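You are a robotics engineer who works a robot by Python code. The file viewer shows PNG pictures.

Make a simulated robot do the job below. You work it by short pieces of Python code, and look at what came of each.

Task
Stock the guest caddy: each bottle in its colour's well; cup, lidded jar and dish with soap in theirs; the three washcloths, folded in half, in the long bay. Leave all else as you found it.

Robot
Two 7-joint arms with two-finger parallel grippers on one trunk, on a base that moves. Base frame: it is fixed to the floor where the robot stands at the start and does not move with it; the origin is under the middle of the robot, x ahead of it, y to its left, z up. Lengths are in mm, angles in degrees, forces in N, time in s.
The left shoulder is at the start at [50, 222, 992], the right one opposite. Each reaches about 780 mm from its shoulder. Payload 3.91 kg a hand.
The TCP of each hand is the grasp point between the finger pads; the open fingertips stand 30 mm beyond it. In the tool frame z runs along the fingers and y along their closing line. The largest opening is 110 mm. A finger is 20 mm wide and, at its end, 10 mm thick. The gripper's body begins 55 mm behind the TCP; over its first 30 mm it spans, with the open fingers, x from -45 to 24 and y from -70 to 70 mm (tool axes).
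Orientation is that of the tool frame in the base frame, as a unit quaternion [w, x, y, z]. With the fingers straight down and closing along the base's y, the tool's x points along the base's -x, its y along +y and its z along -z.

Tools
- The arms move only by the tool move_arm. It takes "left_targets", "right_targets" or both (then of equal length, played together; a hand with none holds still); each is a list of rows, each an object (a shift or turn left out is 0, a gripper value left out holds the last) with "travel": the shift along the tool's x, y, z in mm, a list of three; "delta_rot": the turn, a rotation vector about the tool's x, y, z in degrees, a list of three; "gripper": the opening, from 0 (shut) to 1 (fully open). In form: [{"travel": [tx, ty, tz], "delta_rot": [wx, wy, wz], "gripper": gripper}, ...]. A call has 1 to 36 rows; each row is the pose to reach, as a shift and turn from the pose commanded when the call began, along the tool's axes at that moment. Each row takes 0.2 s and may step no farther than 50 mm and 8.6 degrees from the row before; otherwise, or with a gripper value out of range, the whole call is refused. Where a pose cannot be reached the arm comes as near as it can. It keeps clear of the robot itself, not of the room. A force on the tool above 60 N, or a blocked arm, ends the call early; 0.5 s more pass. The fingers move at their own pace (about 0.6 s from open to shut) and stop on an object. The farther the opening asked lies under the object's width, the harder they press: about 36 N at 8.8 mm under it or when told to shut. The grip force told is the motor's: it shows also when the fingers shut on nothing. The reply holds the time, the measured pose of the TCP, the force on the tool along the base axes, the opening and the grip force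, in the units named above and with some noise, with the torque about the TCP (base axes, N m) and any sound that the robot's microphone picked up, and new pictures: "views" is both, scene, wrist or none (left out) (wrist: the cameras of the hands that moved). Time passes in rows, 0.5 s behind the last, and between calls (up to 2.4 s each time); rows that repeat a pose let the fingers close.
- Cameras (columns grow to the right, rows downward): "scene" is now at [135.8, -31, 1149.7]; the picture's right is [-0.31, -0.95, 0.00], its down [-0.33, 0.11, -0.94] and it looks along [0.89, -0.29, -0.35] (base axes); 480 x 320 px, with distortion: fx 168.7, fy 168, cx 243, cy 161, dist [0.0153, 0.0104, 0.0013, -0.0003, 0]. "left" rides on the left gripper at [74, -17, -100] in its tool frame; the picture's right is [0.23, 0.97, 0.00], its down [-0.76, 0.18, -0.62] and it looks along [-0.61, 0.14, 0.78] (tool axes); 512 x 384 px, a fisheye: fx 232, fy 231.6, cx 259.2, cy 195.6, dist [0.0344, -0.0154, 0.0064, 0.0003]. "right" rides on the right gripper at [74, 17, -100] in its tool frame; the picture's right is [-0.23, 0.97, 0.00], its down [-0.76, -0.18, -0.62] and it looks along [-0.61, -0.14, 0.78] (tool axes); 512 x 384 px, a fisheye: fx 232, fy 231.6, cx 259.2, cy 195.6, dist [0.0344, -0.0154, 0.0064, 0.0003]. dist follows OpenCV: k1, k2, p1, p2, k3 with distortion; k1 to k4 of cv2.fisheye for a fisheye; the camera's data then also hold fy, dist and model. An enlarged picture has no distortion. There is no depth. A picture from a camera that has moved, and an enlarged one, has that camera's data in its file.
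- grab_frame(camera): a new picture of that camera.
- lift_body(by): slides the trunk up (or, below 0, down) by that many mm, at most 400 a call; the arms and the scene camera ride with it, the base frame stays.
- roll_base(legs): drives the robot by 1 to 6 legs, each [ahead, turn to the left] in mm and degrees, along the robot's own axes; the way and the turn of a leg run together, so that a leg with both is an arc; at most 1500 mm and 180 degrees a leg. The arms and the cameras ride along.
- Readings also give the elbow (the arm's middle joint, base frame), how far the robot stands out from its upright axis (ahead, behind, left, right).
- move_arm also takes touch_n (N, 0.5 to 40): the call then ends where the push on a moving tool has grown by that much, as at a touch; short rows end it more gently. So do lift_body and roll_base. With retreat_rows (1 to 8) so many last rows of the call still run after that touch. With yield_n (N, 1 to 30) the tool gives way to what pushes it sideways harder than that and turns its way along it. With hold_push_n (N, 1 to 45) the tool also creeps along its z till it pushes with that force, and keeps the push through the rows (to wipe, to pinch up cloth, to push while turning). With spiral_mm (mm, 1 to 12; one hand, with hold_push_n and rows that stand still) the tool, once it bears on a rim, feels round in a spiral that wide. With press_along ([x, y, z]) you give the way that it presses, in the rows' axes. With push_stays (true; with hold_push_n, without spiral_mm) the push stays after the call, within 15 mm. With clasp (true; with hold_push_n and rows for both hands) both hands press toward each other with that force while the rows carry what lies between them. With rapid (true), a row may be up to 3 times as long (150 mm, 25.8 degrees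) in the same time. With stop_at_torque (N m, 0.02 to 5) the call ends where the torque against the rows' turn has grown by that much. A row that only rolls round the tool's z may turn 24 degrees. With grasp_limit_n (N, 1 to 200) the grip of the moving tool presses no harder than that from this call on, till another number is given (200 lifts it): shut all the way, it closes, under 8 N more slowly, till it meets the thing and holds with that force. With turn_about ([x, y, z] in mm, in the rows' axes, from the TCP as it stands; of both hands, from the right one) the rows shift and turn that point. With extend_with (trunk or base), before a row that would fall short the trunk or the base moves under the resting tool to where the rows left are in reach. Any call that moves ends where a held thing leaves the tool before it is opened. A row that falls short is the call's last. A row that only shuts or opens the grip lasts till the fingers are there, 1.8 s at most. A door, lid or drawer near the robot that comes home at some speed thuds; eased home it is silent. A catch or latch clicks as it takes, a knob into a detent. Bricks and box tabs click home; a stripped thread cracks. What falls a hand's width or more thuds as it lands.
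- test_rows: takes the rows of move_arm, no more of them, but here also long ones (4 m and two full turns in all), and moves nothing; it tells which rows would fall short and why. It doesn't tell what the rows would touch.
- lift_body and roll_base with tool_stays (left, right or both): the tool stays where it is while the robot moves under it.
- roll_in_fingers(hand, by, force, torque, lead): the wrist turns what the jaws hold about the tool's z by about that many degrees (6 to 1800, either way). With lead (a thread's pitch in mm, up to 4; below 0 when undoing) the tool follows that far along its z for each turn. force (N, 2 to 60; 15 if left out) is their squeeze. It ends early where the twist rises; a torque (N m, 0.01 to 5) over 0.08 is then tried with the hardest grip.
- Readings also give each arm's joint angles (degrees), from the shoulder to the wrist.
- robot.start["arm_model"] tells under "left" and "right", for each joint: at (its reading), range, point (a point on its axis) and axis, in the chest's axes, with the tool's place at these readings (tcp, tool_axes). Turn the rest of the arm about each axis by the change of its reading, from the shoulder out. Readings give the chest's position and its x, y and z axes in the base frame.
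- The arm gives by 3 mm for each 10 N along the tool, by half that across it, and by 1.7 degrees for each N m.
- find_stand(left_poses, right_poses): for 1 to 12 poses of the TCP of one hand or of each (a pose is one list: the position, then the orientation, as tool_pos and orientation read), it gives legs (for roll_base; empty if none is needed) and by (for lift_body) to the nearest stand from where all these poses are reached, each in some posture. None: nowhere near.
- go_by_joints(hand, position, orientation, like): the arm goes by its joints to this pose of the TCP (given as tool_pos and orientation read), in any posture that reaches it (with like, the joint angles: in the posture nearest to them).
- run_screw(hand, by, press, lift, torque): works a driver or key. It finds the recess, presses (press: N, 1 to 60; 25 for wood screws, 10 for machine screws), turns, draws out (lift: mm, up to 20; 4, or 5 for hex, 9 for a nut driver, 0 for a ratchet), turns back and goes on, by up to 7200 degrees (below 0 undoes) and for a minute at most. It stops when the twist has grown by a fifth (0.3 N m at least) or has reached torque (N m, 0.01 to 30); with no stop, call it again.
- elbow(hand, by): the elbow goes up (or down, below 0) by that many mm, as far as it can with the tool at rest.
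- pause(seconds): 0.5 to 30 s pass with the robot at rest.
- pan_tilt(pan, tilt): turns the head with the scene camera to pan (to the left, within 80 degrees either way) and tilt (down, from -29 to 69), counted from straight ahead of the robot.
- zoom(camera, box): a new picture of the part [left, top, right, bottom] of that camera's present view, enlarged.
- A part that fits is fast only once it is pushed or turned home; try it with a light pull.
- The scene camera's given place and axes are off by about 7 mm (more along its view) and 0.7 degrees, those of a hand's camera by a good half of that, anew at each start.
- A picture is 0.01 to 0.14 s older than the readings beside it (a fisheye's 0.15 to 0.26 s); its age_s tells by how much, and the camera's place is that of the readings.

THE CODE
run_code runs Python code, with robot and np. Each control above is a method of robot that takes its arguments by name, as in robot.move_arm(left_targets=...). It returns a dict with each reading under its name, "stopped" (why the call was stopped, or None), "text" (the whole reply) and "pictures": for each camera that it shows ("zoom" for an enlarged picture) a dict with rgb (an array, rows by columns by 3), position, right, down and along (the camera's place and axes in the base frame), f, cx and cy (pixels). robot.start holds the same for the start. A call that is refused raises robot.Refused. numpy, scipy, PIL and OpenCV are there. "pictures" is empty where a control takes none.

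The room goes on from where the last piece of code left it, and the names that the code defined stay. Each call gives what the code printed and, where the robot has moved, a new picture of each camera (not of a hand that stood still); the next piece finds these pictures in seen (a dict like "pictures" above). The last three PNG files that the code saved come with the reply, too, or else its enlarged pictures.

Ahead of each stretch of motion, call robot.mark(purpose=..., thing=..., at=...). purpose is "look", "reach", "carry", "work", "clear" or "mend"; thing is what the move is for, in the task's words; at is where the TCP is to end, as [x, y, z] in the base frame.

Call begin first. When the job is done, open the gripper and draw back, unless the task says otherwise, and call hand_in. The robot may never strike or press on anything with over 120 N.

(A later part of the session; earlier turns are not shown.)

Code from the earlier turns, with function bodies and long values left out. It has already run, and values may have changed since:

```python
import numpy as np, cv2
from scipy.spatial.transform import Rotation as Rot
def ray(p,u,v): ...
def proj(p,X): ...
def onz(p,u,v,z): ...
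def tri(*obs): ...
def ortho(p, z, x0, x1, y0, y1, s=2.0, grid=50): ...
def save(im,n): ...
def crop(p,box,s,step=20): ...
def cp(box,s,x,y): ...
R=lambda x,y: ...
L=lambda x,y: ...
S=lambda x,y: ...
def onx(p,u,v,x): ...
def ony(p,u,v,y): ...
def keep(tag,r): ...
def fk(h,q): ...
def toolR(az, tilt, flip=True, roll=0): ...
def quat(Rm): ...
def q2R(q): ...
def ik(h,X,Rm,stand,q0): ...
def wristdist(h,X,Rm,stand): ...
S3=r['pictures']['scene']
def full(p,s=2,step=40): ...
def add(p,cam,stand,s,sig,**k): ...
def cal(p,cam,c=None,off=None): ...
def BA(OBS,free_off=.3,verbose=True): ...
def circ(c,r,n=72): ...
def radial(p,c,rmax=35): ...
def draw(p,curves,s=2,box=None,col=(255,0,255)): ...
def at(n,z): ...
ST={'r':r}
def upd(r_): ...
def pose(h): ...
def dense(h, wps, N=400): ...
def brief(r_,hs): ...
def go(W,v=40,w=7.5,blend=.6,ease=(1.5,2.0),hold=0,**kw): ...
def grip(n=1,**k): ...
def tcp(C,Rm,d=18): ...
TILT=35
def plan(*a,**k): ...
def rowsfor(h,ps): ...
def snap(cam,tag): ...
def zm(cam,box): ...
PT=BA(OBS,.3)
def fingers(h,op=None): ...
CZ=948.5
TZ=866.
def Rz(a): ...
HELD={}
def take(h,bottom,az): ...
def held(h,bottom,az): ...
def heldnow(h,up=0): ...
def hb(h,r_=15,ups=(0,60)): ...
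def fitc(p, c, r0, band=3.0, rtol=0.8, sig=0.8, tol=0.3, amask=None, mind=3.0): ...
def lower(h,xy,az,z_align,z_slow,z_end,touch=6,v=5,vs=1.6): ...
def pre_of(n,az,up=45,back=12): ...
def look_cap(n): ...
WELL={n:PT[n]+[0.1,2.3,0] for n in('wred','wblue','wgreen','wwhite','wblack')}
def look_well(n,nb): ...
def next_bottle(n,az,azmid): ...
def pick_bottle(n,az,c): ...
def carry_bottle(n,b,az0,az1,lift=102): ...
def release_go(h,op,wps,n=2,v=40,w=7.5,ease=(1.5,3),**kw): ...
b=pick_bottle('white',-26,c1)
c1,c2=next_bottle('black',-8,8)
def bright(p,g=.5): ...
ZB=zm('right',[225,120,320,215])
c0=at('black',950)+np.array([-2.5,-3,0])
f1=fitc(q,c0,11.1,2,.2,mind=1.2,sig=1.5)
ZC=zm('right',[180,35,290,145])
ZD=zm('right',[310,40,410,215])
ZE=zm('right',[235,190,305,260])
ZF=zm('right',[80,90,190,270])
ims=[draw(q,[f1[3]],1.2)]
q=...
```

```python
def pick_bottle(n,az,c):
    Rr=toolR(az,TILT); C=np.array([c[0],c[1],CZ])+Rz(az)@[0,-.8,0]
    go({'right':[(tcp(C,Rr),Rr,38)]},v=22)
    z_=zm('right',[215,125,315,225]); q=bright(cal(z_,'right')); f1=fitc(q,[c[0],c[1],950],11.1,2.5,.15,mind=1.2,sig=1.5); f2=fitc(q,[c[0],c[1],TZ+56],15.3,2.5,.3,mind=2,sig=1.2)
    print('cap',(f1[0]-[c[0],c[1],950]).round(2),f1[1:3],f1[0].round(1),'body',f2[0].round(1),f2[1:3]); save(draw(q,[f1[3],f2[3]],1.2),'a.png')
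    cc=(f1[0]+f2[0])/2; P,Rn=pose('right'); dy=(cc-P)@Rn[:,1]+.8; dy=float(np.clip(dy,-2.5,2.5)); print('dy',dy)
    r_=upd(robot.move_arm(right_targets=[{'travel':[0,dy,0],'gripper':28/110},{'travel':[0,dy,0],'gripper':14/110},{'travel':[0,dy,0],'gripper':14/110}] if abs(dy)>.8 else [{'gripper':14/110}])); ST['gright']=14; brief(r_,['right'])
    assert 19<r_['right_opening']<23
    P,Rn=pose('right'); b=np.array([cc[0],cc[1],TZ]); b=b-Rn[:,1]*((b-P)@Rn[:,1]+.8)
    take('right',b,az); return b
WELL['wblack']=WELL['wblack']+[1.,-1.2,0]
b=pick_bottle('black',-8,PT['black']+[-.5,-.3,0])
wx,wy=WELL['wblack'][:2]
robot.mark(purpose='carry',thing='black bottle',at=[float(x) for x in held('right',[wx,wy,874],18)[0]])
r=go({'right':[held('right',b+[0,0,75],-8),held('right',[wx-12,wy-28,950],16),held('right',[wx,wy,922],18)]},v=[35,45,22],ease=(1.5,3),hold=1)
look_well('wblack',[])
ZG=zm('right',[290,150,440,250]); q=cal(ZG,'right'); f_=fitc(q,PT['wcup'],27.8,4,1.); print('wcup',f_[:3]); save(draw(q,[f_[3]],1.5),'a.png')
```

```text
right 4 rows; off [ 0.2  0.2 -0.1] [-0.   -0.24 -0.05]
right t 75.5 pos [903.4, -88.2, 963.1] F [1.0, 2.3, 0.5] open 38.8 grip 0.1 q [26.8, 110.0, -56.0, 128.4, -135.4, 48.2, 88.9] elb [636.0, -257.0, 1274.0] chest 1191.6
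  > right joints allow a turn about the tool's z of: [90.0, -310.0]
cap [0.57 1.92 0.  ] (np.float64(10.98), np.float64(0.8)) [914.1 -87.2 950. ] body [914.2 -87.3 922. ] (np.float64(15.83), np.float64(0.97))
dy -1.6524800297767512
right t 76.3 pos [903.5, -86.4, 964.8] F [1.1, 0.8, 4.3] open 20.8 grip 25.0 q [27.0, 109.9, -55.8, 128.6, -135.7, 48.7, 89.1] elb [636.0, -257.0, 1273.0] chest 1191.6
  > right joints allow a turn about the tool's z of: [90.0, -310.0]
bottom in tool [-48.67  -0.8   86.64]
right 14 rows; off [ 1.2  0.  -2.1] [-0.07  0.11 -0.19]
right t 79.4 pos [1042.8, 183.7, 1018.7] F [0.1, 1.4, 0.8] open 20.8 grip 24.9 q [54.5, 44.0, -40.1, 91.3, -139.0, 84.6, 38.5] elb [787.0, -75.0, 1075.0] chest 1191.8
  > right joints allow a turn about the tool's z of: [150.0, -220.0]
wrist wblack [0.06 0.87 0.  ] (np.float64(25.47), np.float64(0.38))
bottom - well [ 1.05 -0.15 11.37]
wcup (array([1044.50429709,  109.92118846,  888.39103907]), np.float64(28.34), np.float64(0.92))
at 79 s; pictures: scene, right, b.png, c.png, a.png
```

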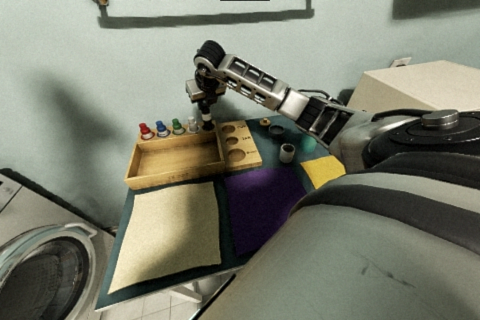

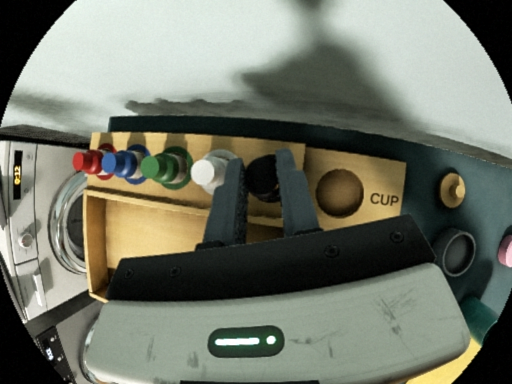

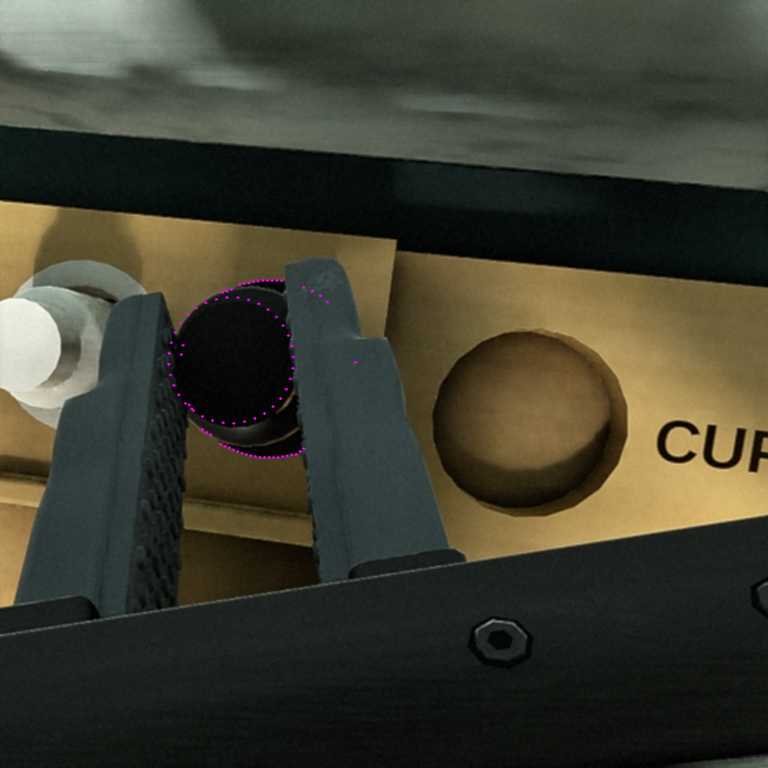

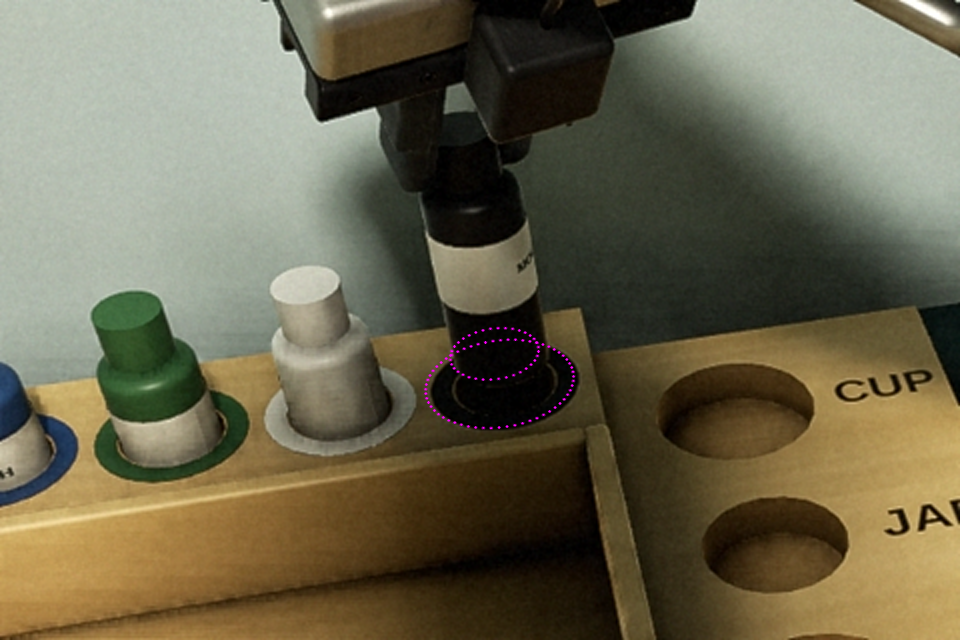

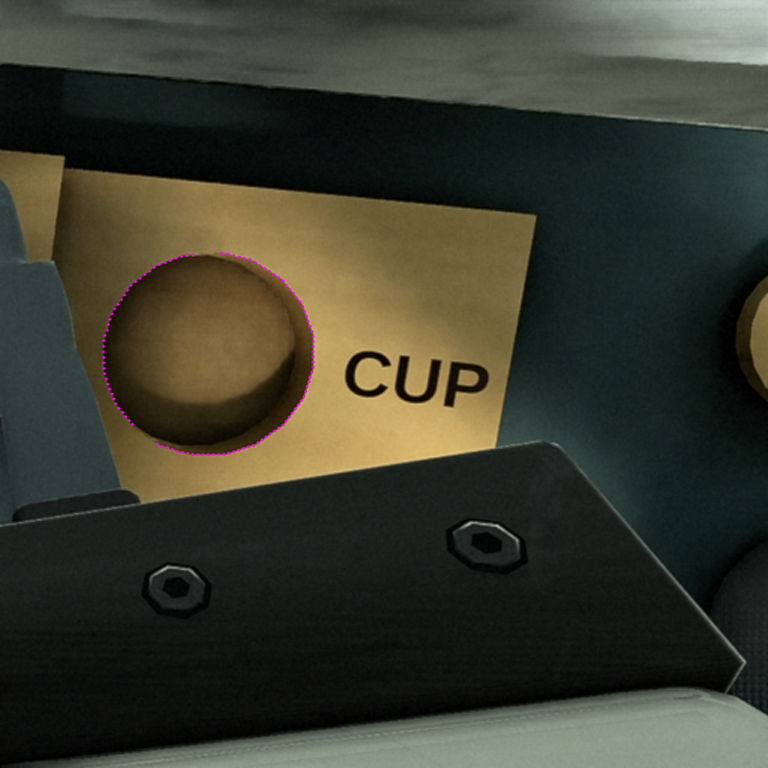

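```python
WELL['wcup']=np.array([1044.5,109.9,888.4]); WELL['wjar']=PT['wjar']+[1.1,1.5,0]; WELL['wsoap']=PT['wsoap']+[1.,1.5,0]
r=lower('right',WELL['wblack'][:2]+[.2,.7],18,914,877.5,869)
assert heldnow('right')[2]<877.5
def release_go(h,op,wps,n=2,v=40,w=7.5,ease=(1.5,3),hold=1,**kw):
    ST['g'+h]=op
    out,poses=plan({h:wps},v,w,ease=ease,hold=hold); rows=[{'gripper':op/110}]*n+out[h+'_targets']
    r_=upd(robot.move_arm(**{h+'_targets':rows},**kw)); ST['g'+h]=poses[h][1]
    P,Rr=pose(h); print(len(rows),'rows; off',(P-wps[-1][0]).round(1),np.degrees(Rot.from_matrix(Rr@wps[-1][1].T).as_rotvec()).round(2)); brief(r_,[h]); return r_
P,Rr=pose('right'); HELD.pop('right')
azc=-20; Rc=toolR(azc,TILT); Cc=np.array([PT['cup'][0],PT['cup'][1]+1,930.])
robot.mark(purpose='reach',thing='cup',at=[float(x) for x in tcp(Cc,Rc)])
r=release_go('right',38,[(P+[-8,-4,48],Rr,40),(tcp(Cc+Rz(azc)@[-10,0,45],Rc),Rc,76)],v=[30,42])
def look(n,c,radii,half=60,band=3.5,rtol=.8,fn='a.png',**k):
    p=snap('right','look_'+n); u=proj(cal(p,'right'),c)[0]; z_=zm('right',[u[0]-half,u[1]-half,u[0]+half,u[1]+half]); q=cal(z_,'right'); cs=[]; out=[]
    for r0 in radii:
        f_=fitc(q,c,r0,band,rtol,**k); print(n,f_[0].round(2),(f_[0]-c).round(2),f_[1:3]); cs.append(f_[3]); out.append(f_[0])
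    save(draw(q,cs,1.5),fn); ST['z']=q; return np.mean(out,0)
cc=look('cup',PT['cup'],[26.9,23.7])
```

```text
right 15 rows; off [-0.5 -0.3  5.4] [-0.07  0.11 -0.19]
right t 82.9 pos [1041.3, 184.1, 973.2] F [0.4, 1.6, 1.7] open 20.8 grip 25.3 q [49.5, 44.0, -41.5, 90.5, -141.7, 78.7, 40.0] elb [777.0, -80.0, 1058.0] chest 1191.7
STOPPED stopped in row 15 (right hand): the force on the tool changed by as much as was asked; the commanded pose now lies on the row's line, as far along as the tool got
  > right joints allow a turn about the tool's z of: [150.0, -230.0]
  > stopped in row 15 (right hand): the force on the tool changed by as much as was asked; the commanded pose now lies on the row's line, as far along as the tool got
bottom [1051.   188.   874.4]
16 rows; off [ 1.4 -0.5 -1.3] [ 0.23 -0.14  0.03]
right t 86.7 pos [865.0, -152.5, 988.4] F [0.3, 1.9, 1.6] open 76.6 grip 0.1 q [27.0, 125.3, -63.1, 132.7, -134.1, 41.2, 99.3] elb [590.0, -246.0, 1337.0] chest 1192.1
  > right joints allow a turn about the tool's z of: [90.0, -320.0]
cup [ 884.38 -158.71  944.35] [1.68 1.24 0.  ] (np.float64(27.0), np.float64(0.94))
cup [ 884.41 -158.69  944.35] [1.71 1.27 0.  ] (np.float64(23.88), np.float64(0.83))
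at 87 s; pictures: scene, right, a.png
```

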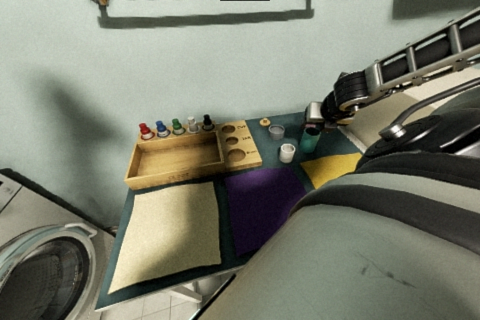

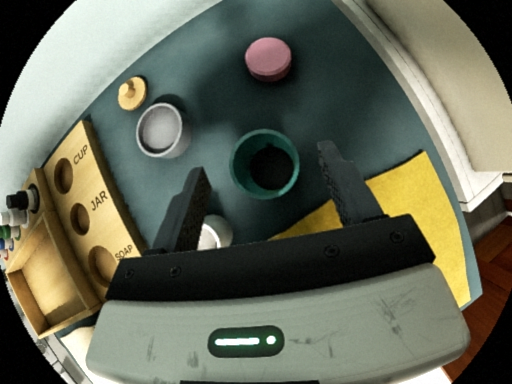

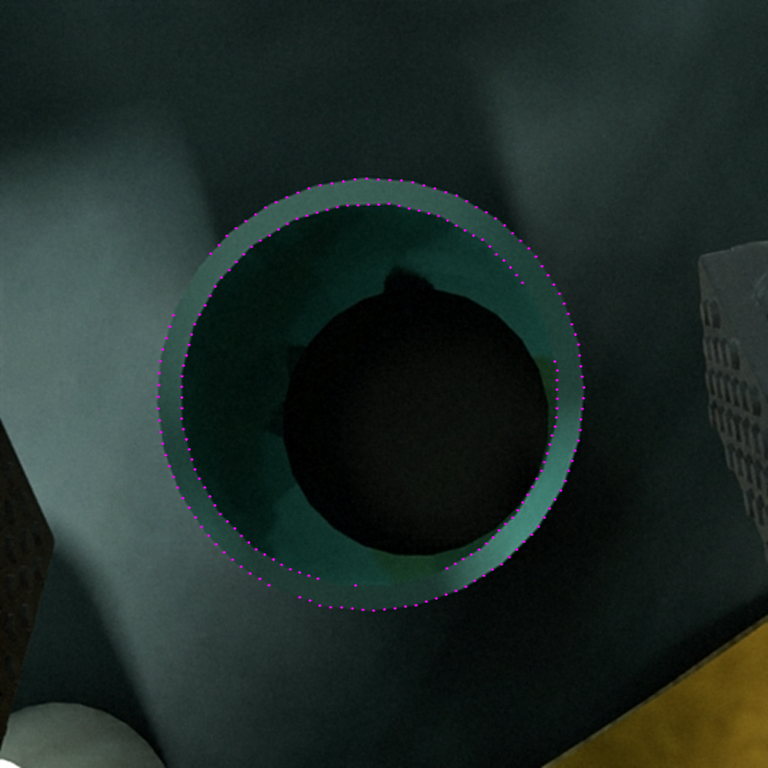

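```python
def pick(n,az,c,cz,op,width,radii,squeeze=6,tilt=TILT):
    Rr=toolR(az,tilt); C=np.array([c[0],c[1],cz])+Rz(az)@[0,-.8,0]
    go({'right':[(tcp(C,Rr),Rr,op)]},v=22); r_=grip(right=width-squeeze)
    assert width-4<r_['right_opening']<width+2
    cc=look(n,c,radii,half=70,band=2.5,rtol=.5)
    take('right',[cc[0],cc[1],TZ],az); return np.array([cc[0],cc[1],TZ])
b=pick('cup',azc,cc,930,70,53.5,[27,23.8])
q=ST['z']; f_=fitc(q,[b[0],b[1],870],23,4,2,mind=1.); print('floor',f_[:3])
wx,wy=WELL['wcup'][:2]; az1=18
robot.mark(purpose='carry',thing='cup',at=[float(x) for x in held('right',[wx,wy,874],az1)[0]])
r=go({'right':[held('right',b+[0,0,72],azc),held('right',[wx-14,wy-35,936],az1-3),held('right',[wx,wy,902],az1)]},v=[32,42,20],ease=(1.5,3),hold=1)
def hover_view(n,rw,rb,top):
    z_=zm('right',[180,90,400,260]); q=cal(z_,'right')
    c=heldnow('right',top); f_=fitc(q,c,rb,2.5,.5); print('rim',(f_[0]-c).round(2),f_[1:3])
    save(draw(q,[f_[3],circ(WELL[n],rw,60)]+[circ(WELL[k],25.4,60) for k in('wblack',)],1.5),'b.png')
    u=proj(cal(S3,'scene'),WELL[n]+[0,0,20])[0]; zs=zm('scene',[u[0]-42,u[1]-28,u[0]+42,u[1]+28]); qs=cal(zs,'scene')
    save(draw(qs,hb('right',rb,(0,))+[circ(WELL[n],rw,60)],2),'c.png'); print('bottom - well',(heldnow('right')-WELL[n]).round(2)); return q,qs
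q,qs=hover_view('wcup',28.3,26.8,78.4)
```

```text
right 4 rows; off [ 0.4 -0.6  0.1] [-0.37 -0.04  0.08]
right t 87.9 pos [874.8, -156.5, 944.8] F [0.4, 1.8, 1.5] open 69.8 grip 0.1 q [27.4, 116.7, -67.9, 128.1, -143.0, 43.4, 103.3] elb [615.0, -256.0, 1299.0] chest 1192.1
  > right joints allow a turn about the tool's z of: [80.0, -310.0]
right t 88.7 pos [874.7, -156.2, 944.8] F [1.1, 0.8, 1.8] open 52.4 grip 18.0 q [27.4, 116.6, -68.0, 128.1, -143.0, 43.4, 103.3] elb [615.0, -256.0, 1299.0] chest 1192.1
  > right joints allow a turn about the tool's z of: [80.0, -310.0]
cup [ 884.1  -159.3   944.35] [-0.3 -0.6  0. ] (np.float64(27.04), np.float64(0.93))
cup [ 884.06 -159.32  944.35] [-0.34 -0.62  0.  ] (np.float64(23.95), np.float64(0.78))
bottom in tool [-37.28  -0.58  70.12]
floor (array([ 884.19906568, -159.06566891,  870.        ]), np.float64(23.8), np.float64(0.98))
right 15 rows; off [-0.4  0.2  0. ] [0.21 0.44 0.02]
right t 92.4 pos [1034.8, 106.8, 980.8] F [1.5, 1.9, -0.4] open 52.4 grip 18.0 q [-53.1, 127.8, 26.1, 97.7, -107.6, 33.4, 65.5] elb [777.0, -117.0, 1290.0] chest 1190.9
  > right joints allow a turn about the tool's z of: [110.0, -250.0]
rim [ 0.01 -0.06  0.  ] (np.float64(26.99), np.float64(1.01))
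bottom - well [-1.    0.52 13.54]
at 92 s; pictures: scene, right, a.png, b.png, c.png
```

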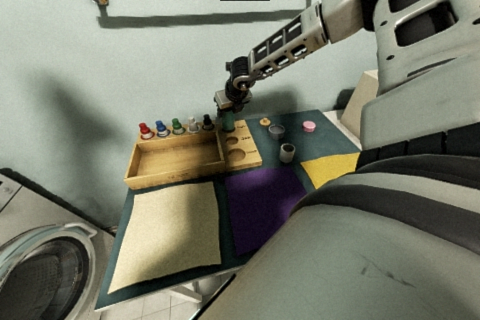

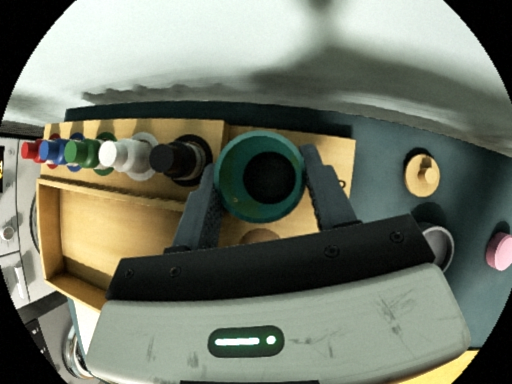

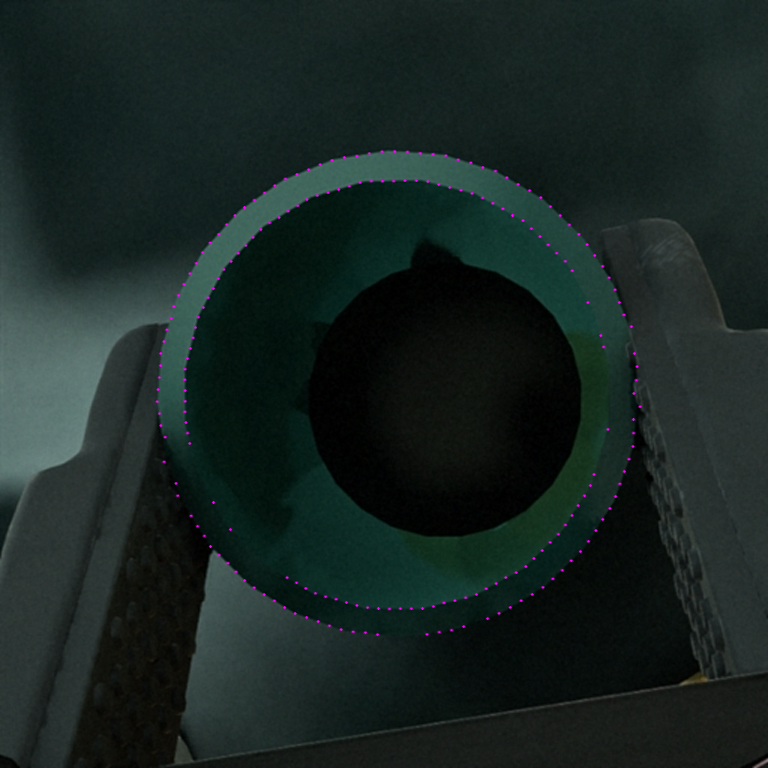

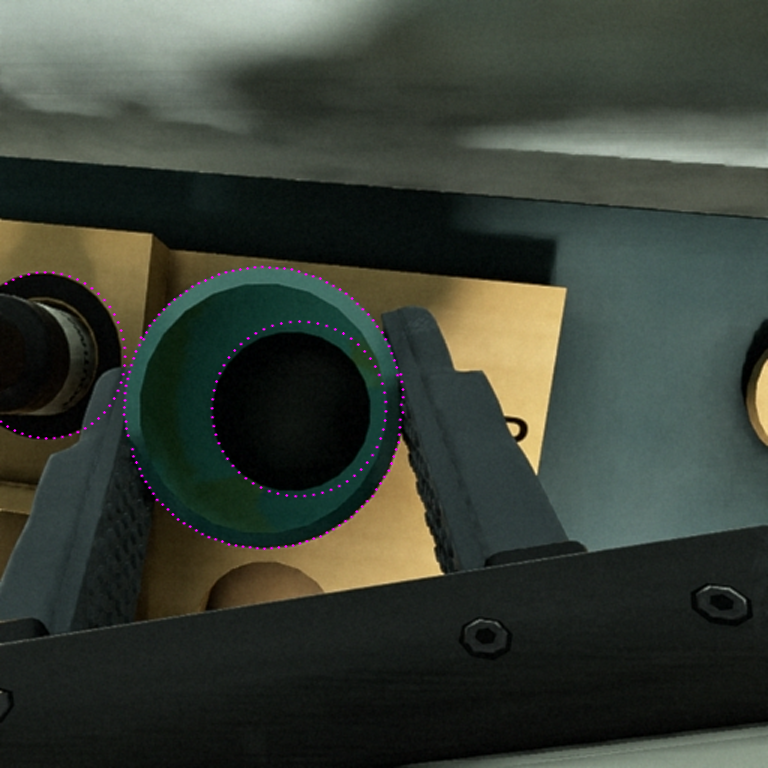

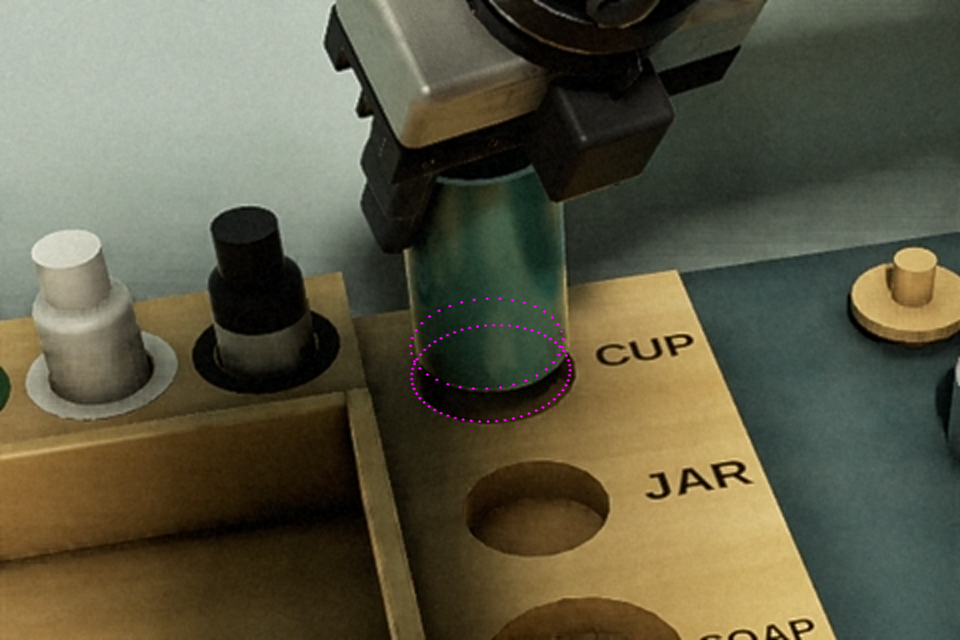

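```python
f_=fitc(q,WELL['wblack']+[.06,.87,0],25.4,3,.1,mind=2); print((f_[0]-WELL['wblack']-[.06,.87,0]).round(2),f_[1:3])
f_=fitc(q,WELL['wjar'],24.3,3,.1,mind=2,amask=lambda a:a<70 or a>320); print((f_[0]-WELL['wjar']).round(2),f_[1:3])
r=lower('right',WELL['wcup'][:2]+[0,.2],az1,894,877.5,869,v=4)
u=proj(cal(S3,'scene'),WELL['wcup']+[0,0,20])[0]; zs=zm('scene',[u[0]-42,u[1]-28,u[0]+42,u[1]+28])
```

```text
[-0.49  0.41  0.  ] (np.float64(25.42), np.float64(0.54))
[-0.51  0.87  0.  ] (np.float64(24.22), np.float64(0.29))
right 12 rows; off [-0.2  0.1  5. ] [-0.05 -0.19  0.01]
right t 95.4 pos [1035.0, 106.9, 952.8] F [1.1, 1.8, 2.4] open 52.4 grip 18.5 q [-58.2, 128.4, 26.8, 96.6, -114.8, 31.4, 71.9] elb [785.0, -110.0, 1277.0] chest 1190.9
STOPPED stopped in row 12 (right hand): the force on the tool changed by as much as was asked; the commanded pose now lies on the row's line, as far along as the tool got
  > right joints allow a turn about the tool's z of: [100.0, -270.0]
  > stopped in row 12 (right hand): the force on the tool changed by as much as was asked; the commanded pose now lies on the row's line, as far along as the tool got
bottom [1044.6  110.1  874. ]
at 95 s; pictures: scene, right, 144_zoom.png
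```

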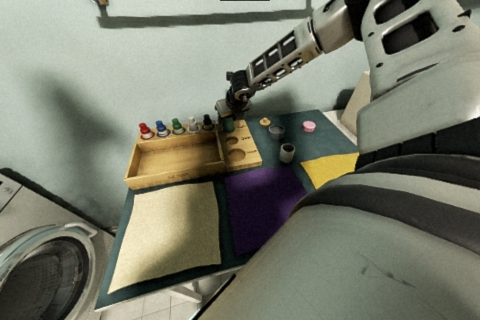

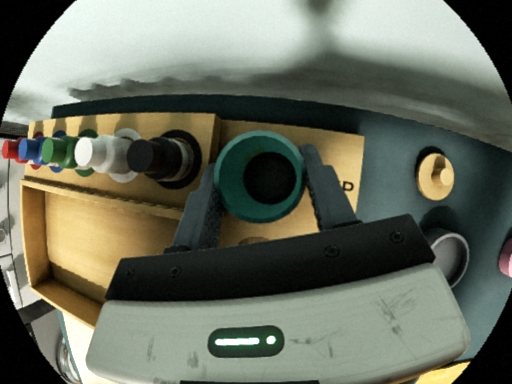

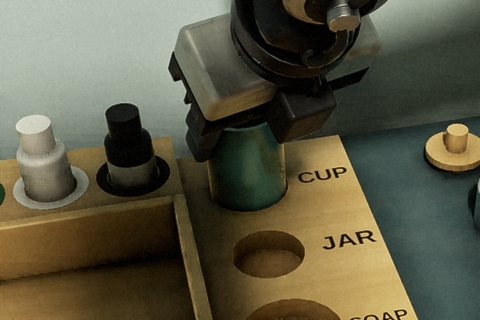

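```python
P,Rr=pose('right'); HELD.pop('right')
azj=0; Rj=toolR(azj,20); Cj=np.array([PT['jar'][0]+1,PT['jar'][1]+1,905.])
wps=[(P+[-10,-4,42],Rr,66),(tcp(Cj+[15,25,75],Rj),Rj,68),(tcp(Cj+[-4,0,42],Rj),Rj,68)]
print(robot.test_rows(right_targets=rowsfor('right',[w_[:2] for w_ in wps]+[(tcp(Cj,Rj),Rj)]))['text'])
robot.mark(purpose='reach',thing='jar',at=[float(x) for x in tcp(Cj,Rj)])
r=release_go('right',65,wps,v=[28,42,30])
cj=look('jar',PT['jar'],[22.9,19.8])
for z_ in(872,880,885,890,895):
    f_=fitc(ST['z'],[cj[0],cj[1],z_],19.8,3,2,mind=1.5); print(z_,(f_[0]-cj).round(1),f_[1:3])
```

```text
every row is in reach
14 rows; off [-0.1 -0.9 -0.6] [-0.06 -0.04  0.34]
right t 99.2 pos [844.0, -63.2, 963.3] F [1.0, 2.9, 1.7] open 67.6 grip 0.1 q [16.6, 118.3, -46.4, 133.6, -111.2, 43.1, 71.9] elb [633.0, -240.0, 1317.0] chest 1190.4
  > right joints allow a turn about the tool's z of: [100.0, -300.0]
jar [853.86 -62.63 914.88] [0.63 0.69 0.  ] (np.float64(22.89), np.float64(1.0))
jar [853.86 -62.64 914.88] [0.62 0.67 0.  ] (np.float64(19.73), np.float64(0.9))
872 [  2.    0.1 -42.9] (np.float64(18.74), np.float64(0.48))
880 [ -2.8   2.3 -34.9] (np.float64(20.61), np.float64(0.41))
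885 [ -2.4   1.3 -29.9] (np.float64(20.56), np.float64(0.75))
890 [ -1.7   1.  -24.9] (np.float64(20.07), np.float64(0.94))
895 [ -0.9   0.5 -19.9] (np.float64(19.56), np.float64(0.93))
at 99 s; pictures: scene, right, a.png
```

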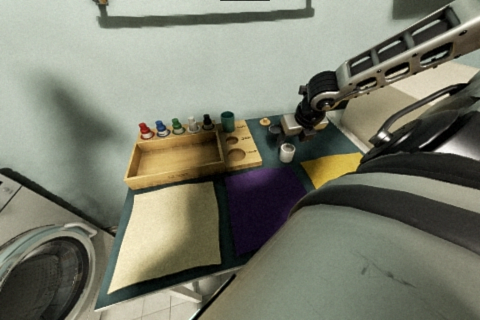

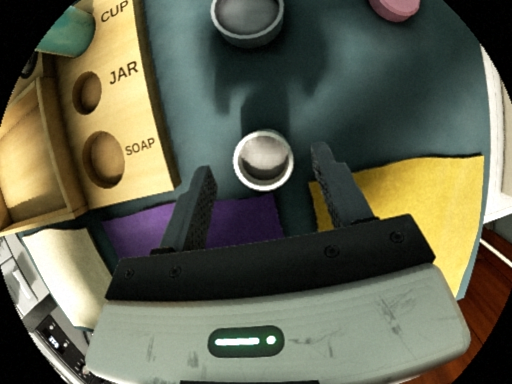

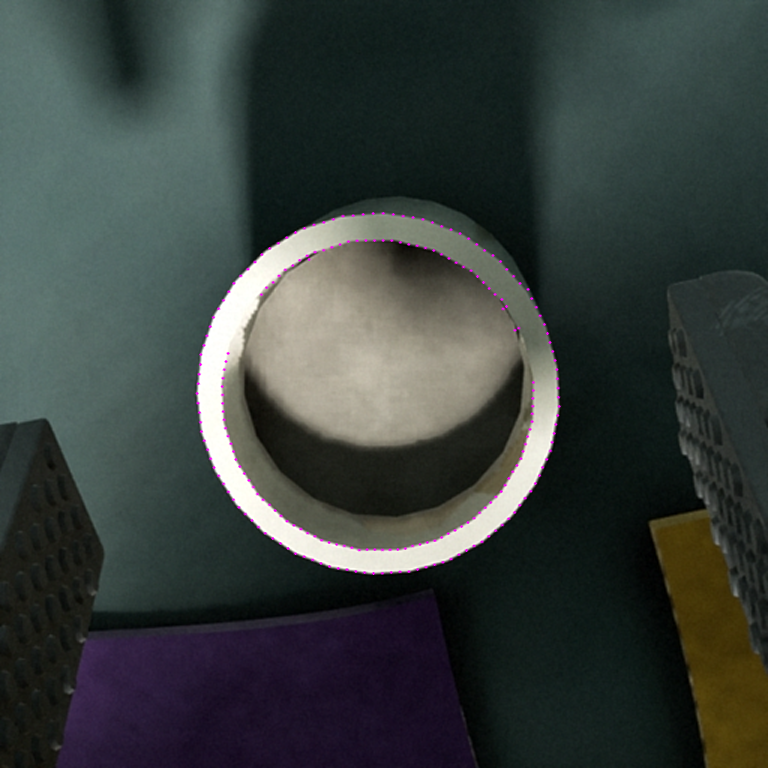

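```python
b=pick('jar',azj,cj,905,62,45.5,[22.9,19.8],tilt=20)
WELL['wjar']=WELL['wjar']+[-.2,.3,0]
wx,wy=WELL['wjar'][:2]; az1=35
robot.mark(purpose='carry',thing='jar',at=[float(x) for x in held('right',[wx,wy,874],az1)[0]])
r=go({'right':[held('right',b+[0,0,52],azj),held('right',[wx-14,wy-28,922],az1-4),held('right',[wx,wy,901],az1)]},v=[28,40,18],ease=(1.5,3),hold=1)
q,qs=hover_view('wjar',24.3,22.8,48.9)
ZH=zm('right',[100,140,300,260]); f_=fitc(cal(ZH,'right'),WELL['wsoap'],32,3,.3,mind=2); print('wsoap',(f_[0]-WELL['wsoap']).round(2),f_[1:3])
f_=fitc(q,WELL['wjar'],24.3,3,.1,mind=2); print('wjar',(f_[0]-WELL['wjar']).round(2),f_[1:3])
```

```text
right 4 rows; off [-0.1  0.6 -0.3] [ 0.04 -0.04 -0.23]
right t 100.6 pos [847.6, -62.8, 921.6] F [-0.9, 0.8, 2.1] open 61.4 grip 0.1 q [14.2, 110.4, -49.2, 130.5, -121.4, 44.2, 77.3] elb [653.0, -247.0, 1281.0] chest 1190.4
  > right joints allow a turn about the tool's z of: [100.0, -310.0]
right t 101.2 pos [847.4, -62.7, 922.5] F [-0.5, 2.7, 3.8] open 44.3 grip 17.1 q [14.2, 110.6, -49.1, 130.6, -121.3, 44.2, 77.2] elb [653.0, -247.0, 1281.0] chest 1190.5
  > right joints allow a turn about the tool's z of: [100.0, -310.0]
jar [853.8  -62.59 914.88] [-0.07  0.04  0.  ] (np.float64(22.97), np.float64(0.99))
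jar [853.76 -62.61 914.88] [-0.1   0.02  0.  ] (np.float64(19.85), np.float64(0.92))
bottom in tool [-13.37  -0.08  55.27]
right 12 rows; off [ 0.8 -0.5 -0.6] [-0.08  0.23 -0.17]
right t 103.9 pos [965.1, 105.8, 956.9] F [1.3, 2.8, 0.5] open 44.3 grip 17.1 q [35.6, 56.7, -28.5, 102.9, -121.3, 87.9, 20.6] elb [742.0, -152.0, 1062.0] chest 1191.5
  > right joints allow a turn about the tool's z of: [180.0, -200.0]
rim [-0.07  0.1   0.  ] (np.float64(22.97), np.float64(0.95))
bottom - well [ 0.61 -0.55 12.21]
wsoap [2.1  0.82 0.  ] (np.float64(31.59), np.float64(0.4))
wjar [-1.91 -0.47  0.  ] (np.float64(24.44), np.float64(0.48))
at 104 s; pictures: scene, right, a.png, b.png, c.png
```

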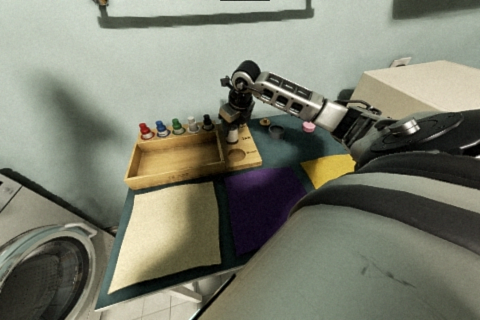

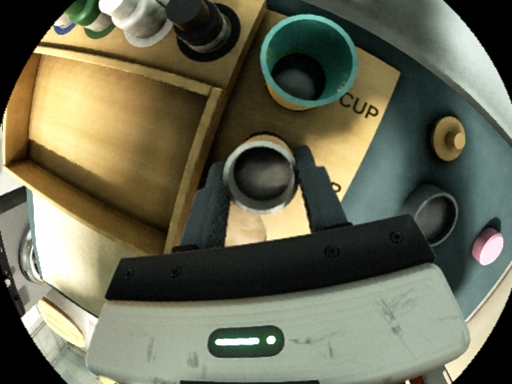

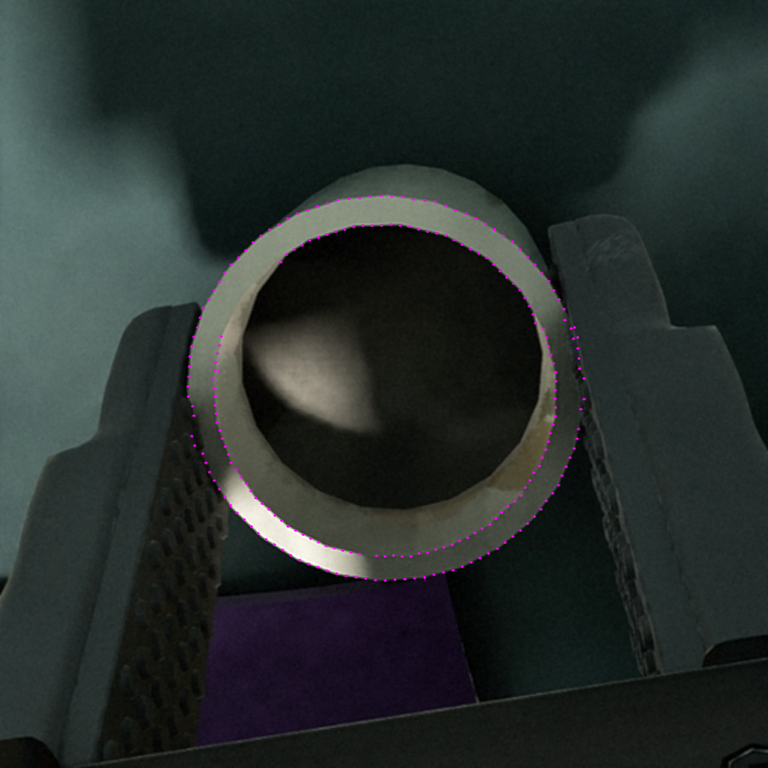

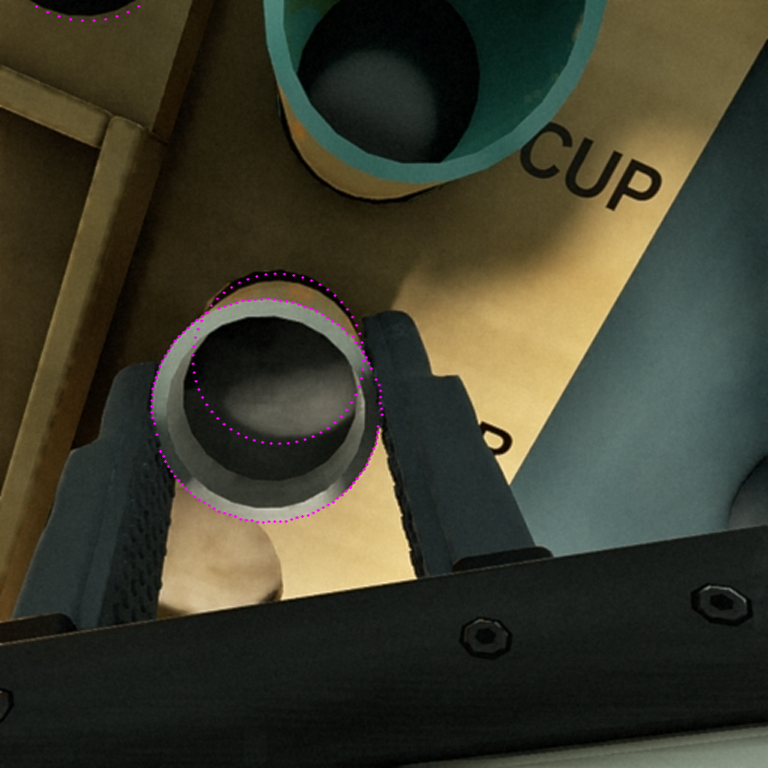

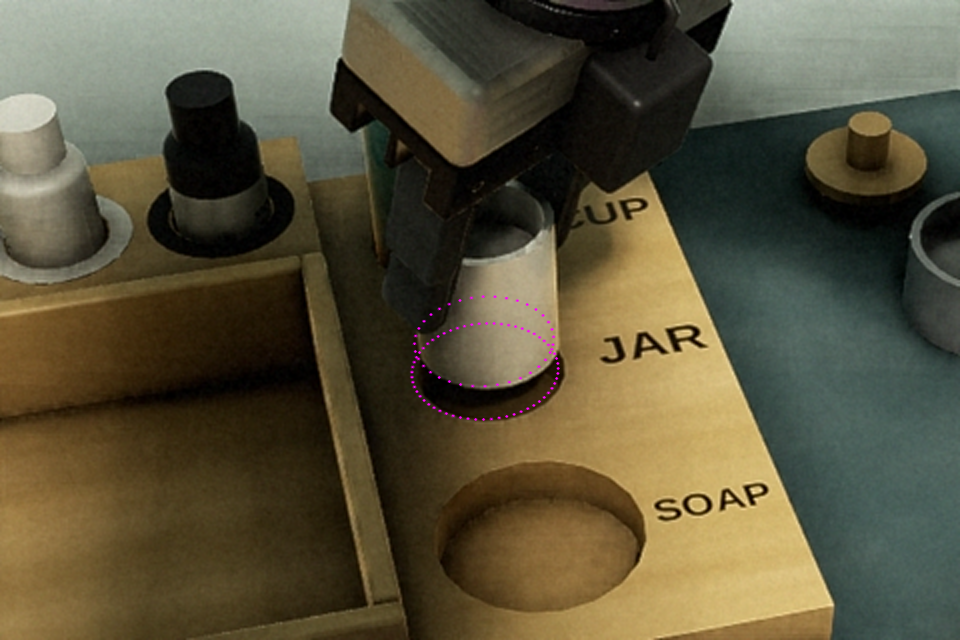

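```python
r=lower('right',WELL['wjar'][:2]+[.2,.1],az1,894,877.5,869,v=4)
u=proj(cal(S3,'scene'),PT['knob']-[0,0,12])[0]; ZS=zm('scene',[u[0]-40,u[1]-27,u[0]+40,u[1]+27]); qs=cal(ZS,'scene')
ZI=zm('right',[400,100,512,215]); ZJ=zm('right',[385,170,512,290])
kx,ky=PT['knob'][:2]
cs=[circ([kx,ky,892.4],7.5,24),circ([kx,ky,875],22.5,50),circ([kx,ky,871],22.5,50),circ([kx,ky,866],18,40),circ(PT['dish'],30.5,50),circ(at('dish',880),27.4,50)]
save(draw(bright(qs,.7),cs,4,(160,90,360,280)),'a.png'); save(np.hstack([draw(bright(cal(ZI,'right'),.7),cs,1.4),draw(bright(cal(ZJ,'right'),.7),cs,1.4)]),'b.png')
qd=cal(ZC,'right'); c=np.array([984.05,-80.4,0])
for z_ in(870,874,878,882):
    f_=fitc(qd,[c[0],c[1],z_],27.4,3,2,mind=1.2); print(z_,(f_[0]-c).round(1),f_[1:3])
```

```text
right 12 rows; off [-0.1  0.2  5.3] [ 0.1  -0.11  0.12]
right t 106.7 pos [964.4, 106.6, 930.8] F [2.5, 0.9, 3.4] open 44.3 grip 17.3 q [32.5, 56.4, -29.4, 102.1, -123.3, 83.6, 20.2] elb [735.0, -154.0, 1055.0] chest 1191.5
STOPPED stopped in row 12 (right hand): the force on the tool changed by as much as was asked; the commanded pose now lies on the row's line, as far along as the tool got
  > right joints allow a turn about the tool's z of: [180.0, -200.0]
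  > stopped in row 12 (right hand): the force on the tool changed by as much as was asked; the commanded pose now lies on the row's line, as far along as the tool got
bottom [969.7 110.4 874.3]
870 [1.3e+00 1.0e-01 8.7e+02] (np.float64(28.39), np.float64(0.57))
874 [-1.00e-01 -3.00e-01  8.74e+02] (np.float64(28.0), np.float64(0.57))
878 [-1.50e+00 -6.00e-01  8.78e+02] (np.float64(27.6), np.float64(0.57))
882 [-1.60e+00 -5.00e-01  8.82e+02] (np.float64(26.31), np.float64(0.67))
at 107 s; pictures: scene, right, a.png, b.png
```

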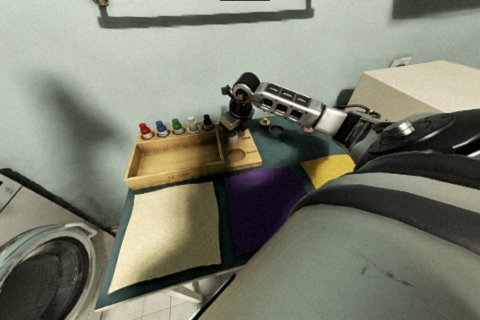

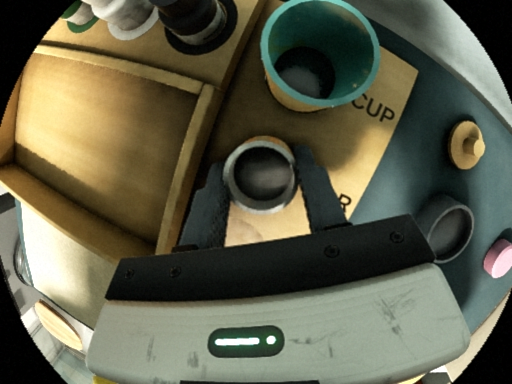

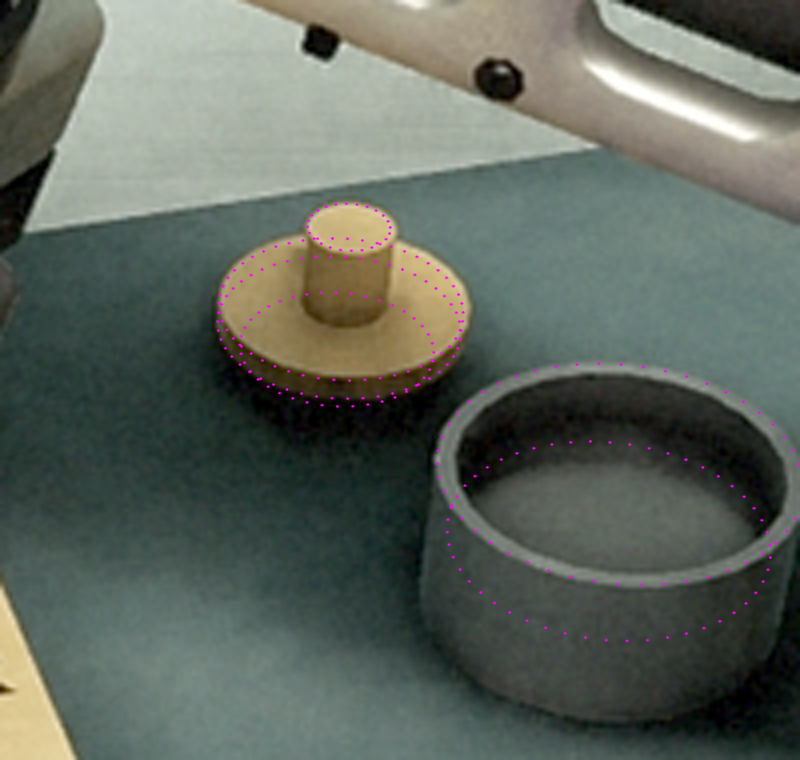

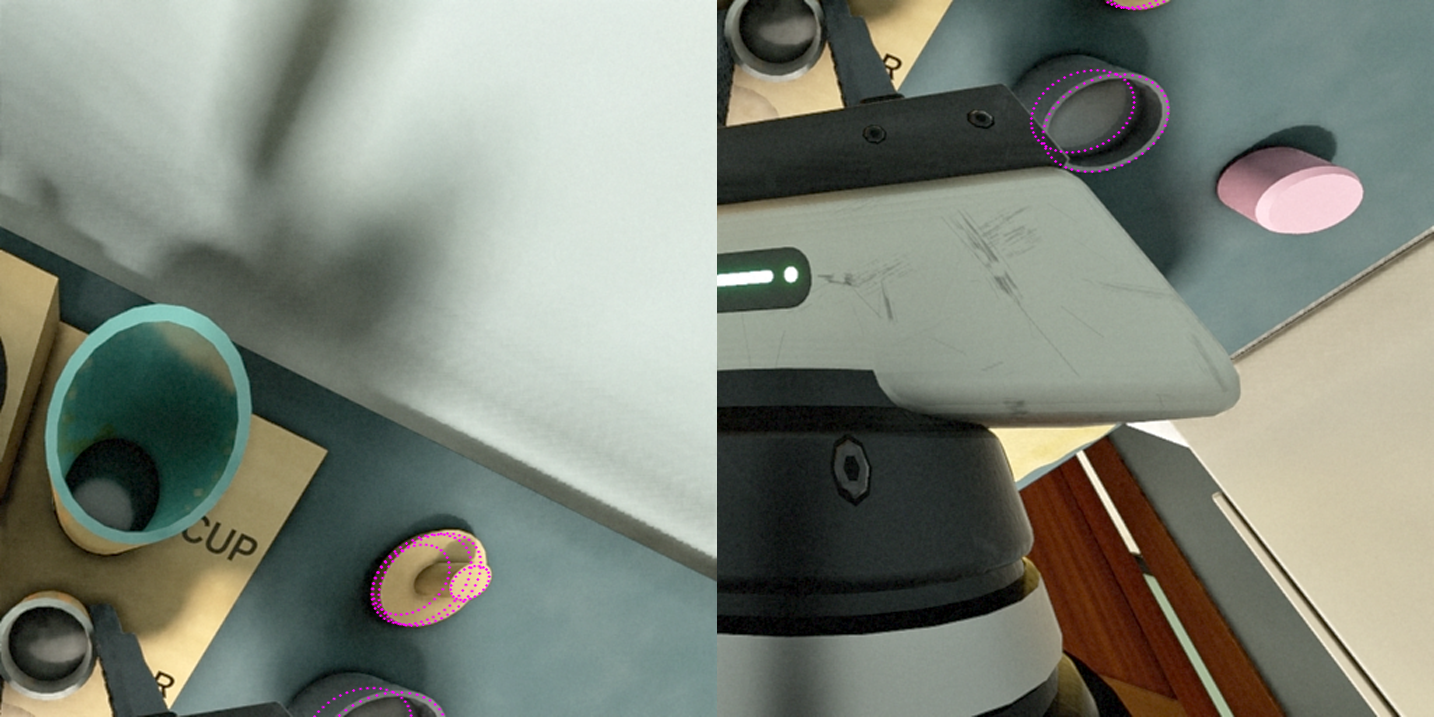

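```python
JAR=heldnow('right').copy()
P,Rr=pose('right'); HELD.pop('right')
azl=0; Rl=toolR(azl,25); Cl=np.array([PT['knob'][0]+1,PT['knob'][1]+1,894.])
wps=[(P+[-6,-5,42],Rr,56),(tcp(Cl+[-20,20,62],Rl),Rl,44),(tcp(Cl+[-5,0,36],Rl),Rl,40)]
print(robot.test_rows(right_targets=rowsfor('right',[w_[:2] for w_ in wps]+[(tcp(Cl,Rl),Rl)]))['text'])
robot.mark(purpose='reach',thing='lid of the jar',at=[float(x) for x in tcp(Cl,Rl)])
r=release_go('right',56,wps,v=[28,40,26])
cl=look('lid',at('knob',875.5)+np.array([1,1,0]),[22.7],half=45)
f_=fitc(ST['z'],[cl[0],cl[1],892.4],7.9,2.5,.4,mind=1.); print('knob',f_[:3])
```

```text
every row is in reach
13 rows; off [-0.1 -0.1 -1. ] [-0.22  0.04 -0.05]
right t 109.8 pos [1057.1, -55.7, 945.3] F [0.2, -0.1, -0.2] open 42.2 grip 0.1 q [29.5, 65.7, -21.5, 83.9, -125.5, 76.3, 32.5] elb [724.0, -190.0, 1088.0] chest 1191.5
  > right joints allow a turn about the tool's z of: [160.0, -210.0]
lid [1069.9   -56.41  875.5 ] [ 0.12 -0.83  0.  ] (np.float64(22.87), np.float64(0.97))
knob (array([1069.96406333,  -56.50222845,  892.4       ]), np.float64(7.95), np.float64(0.98))
at 110 s; pictures: scene, right, a.png
```

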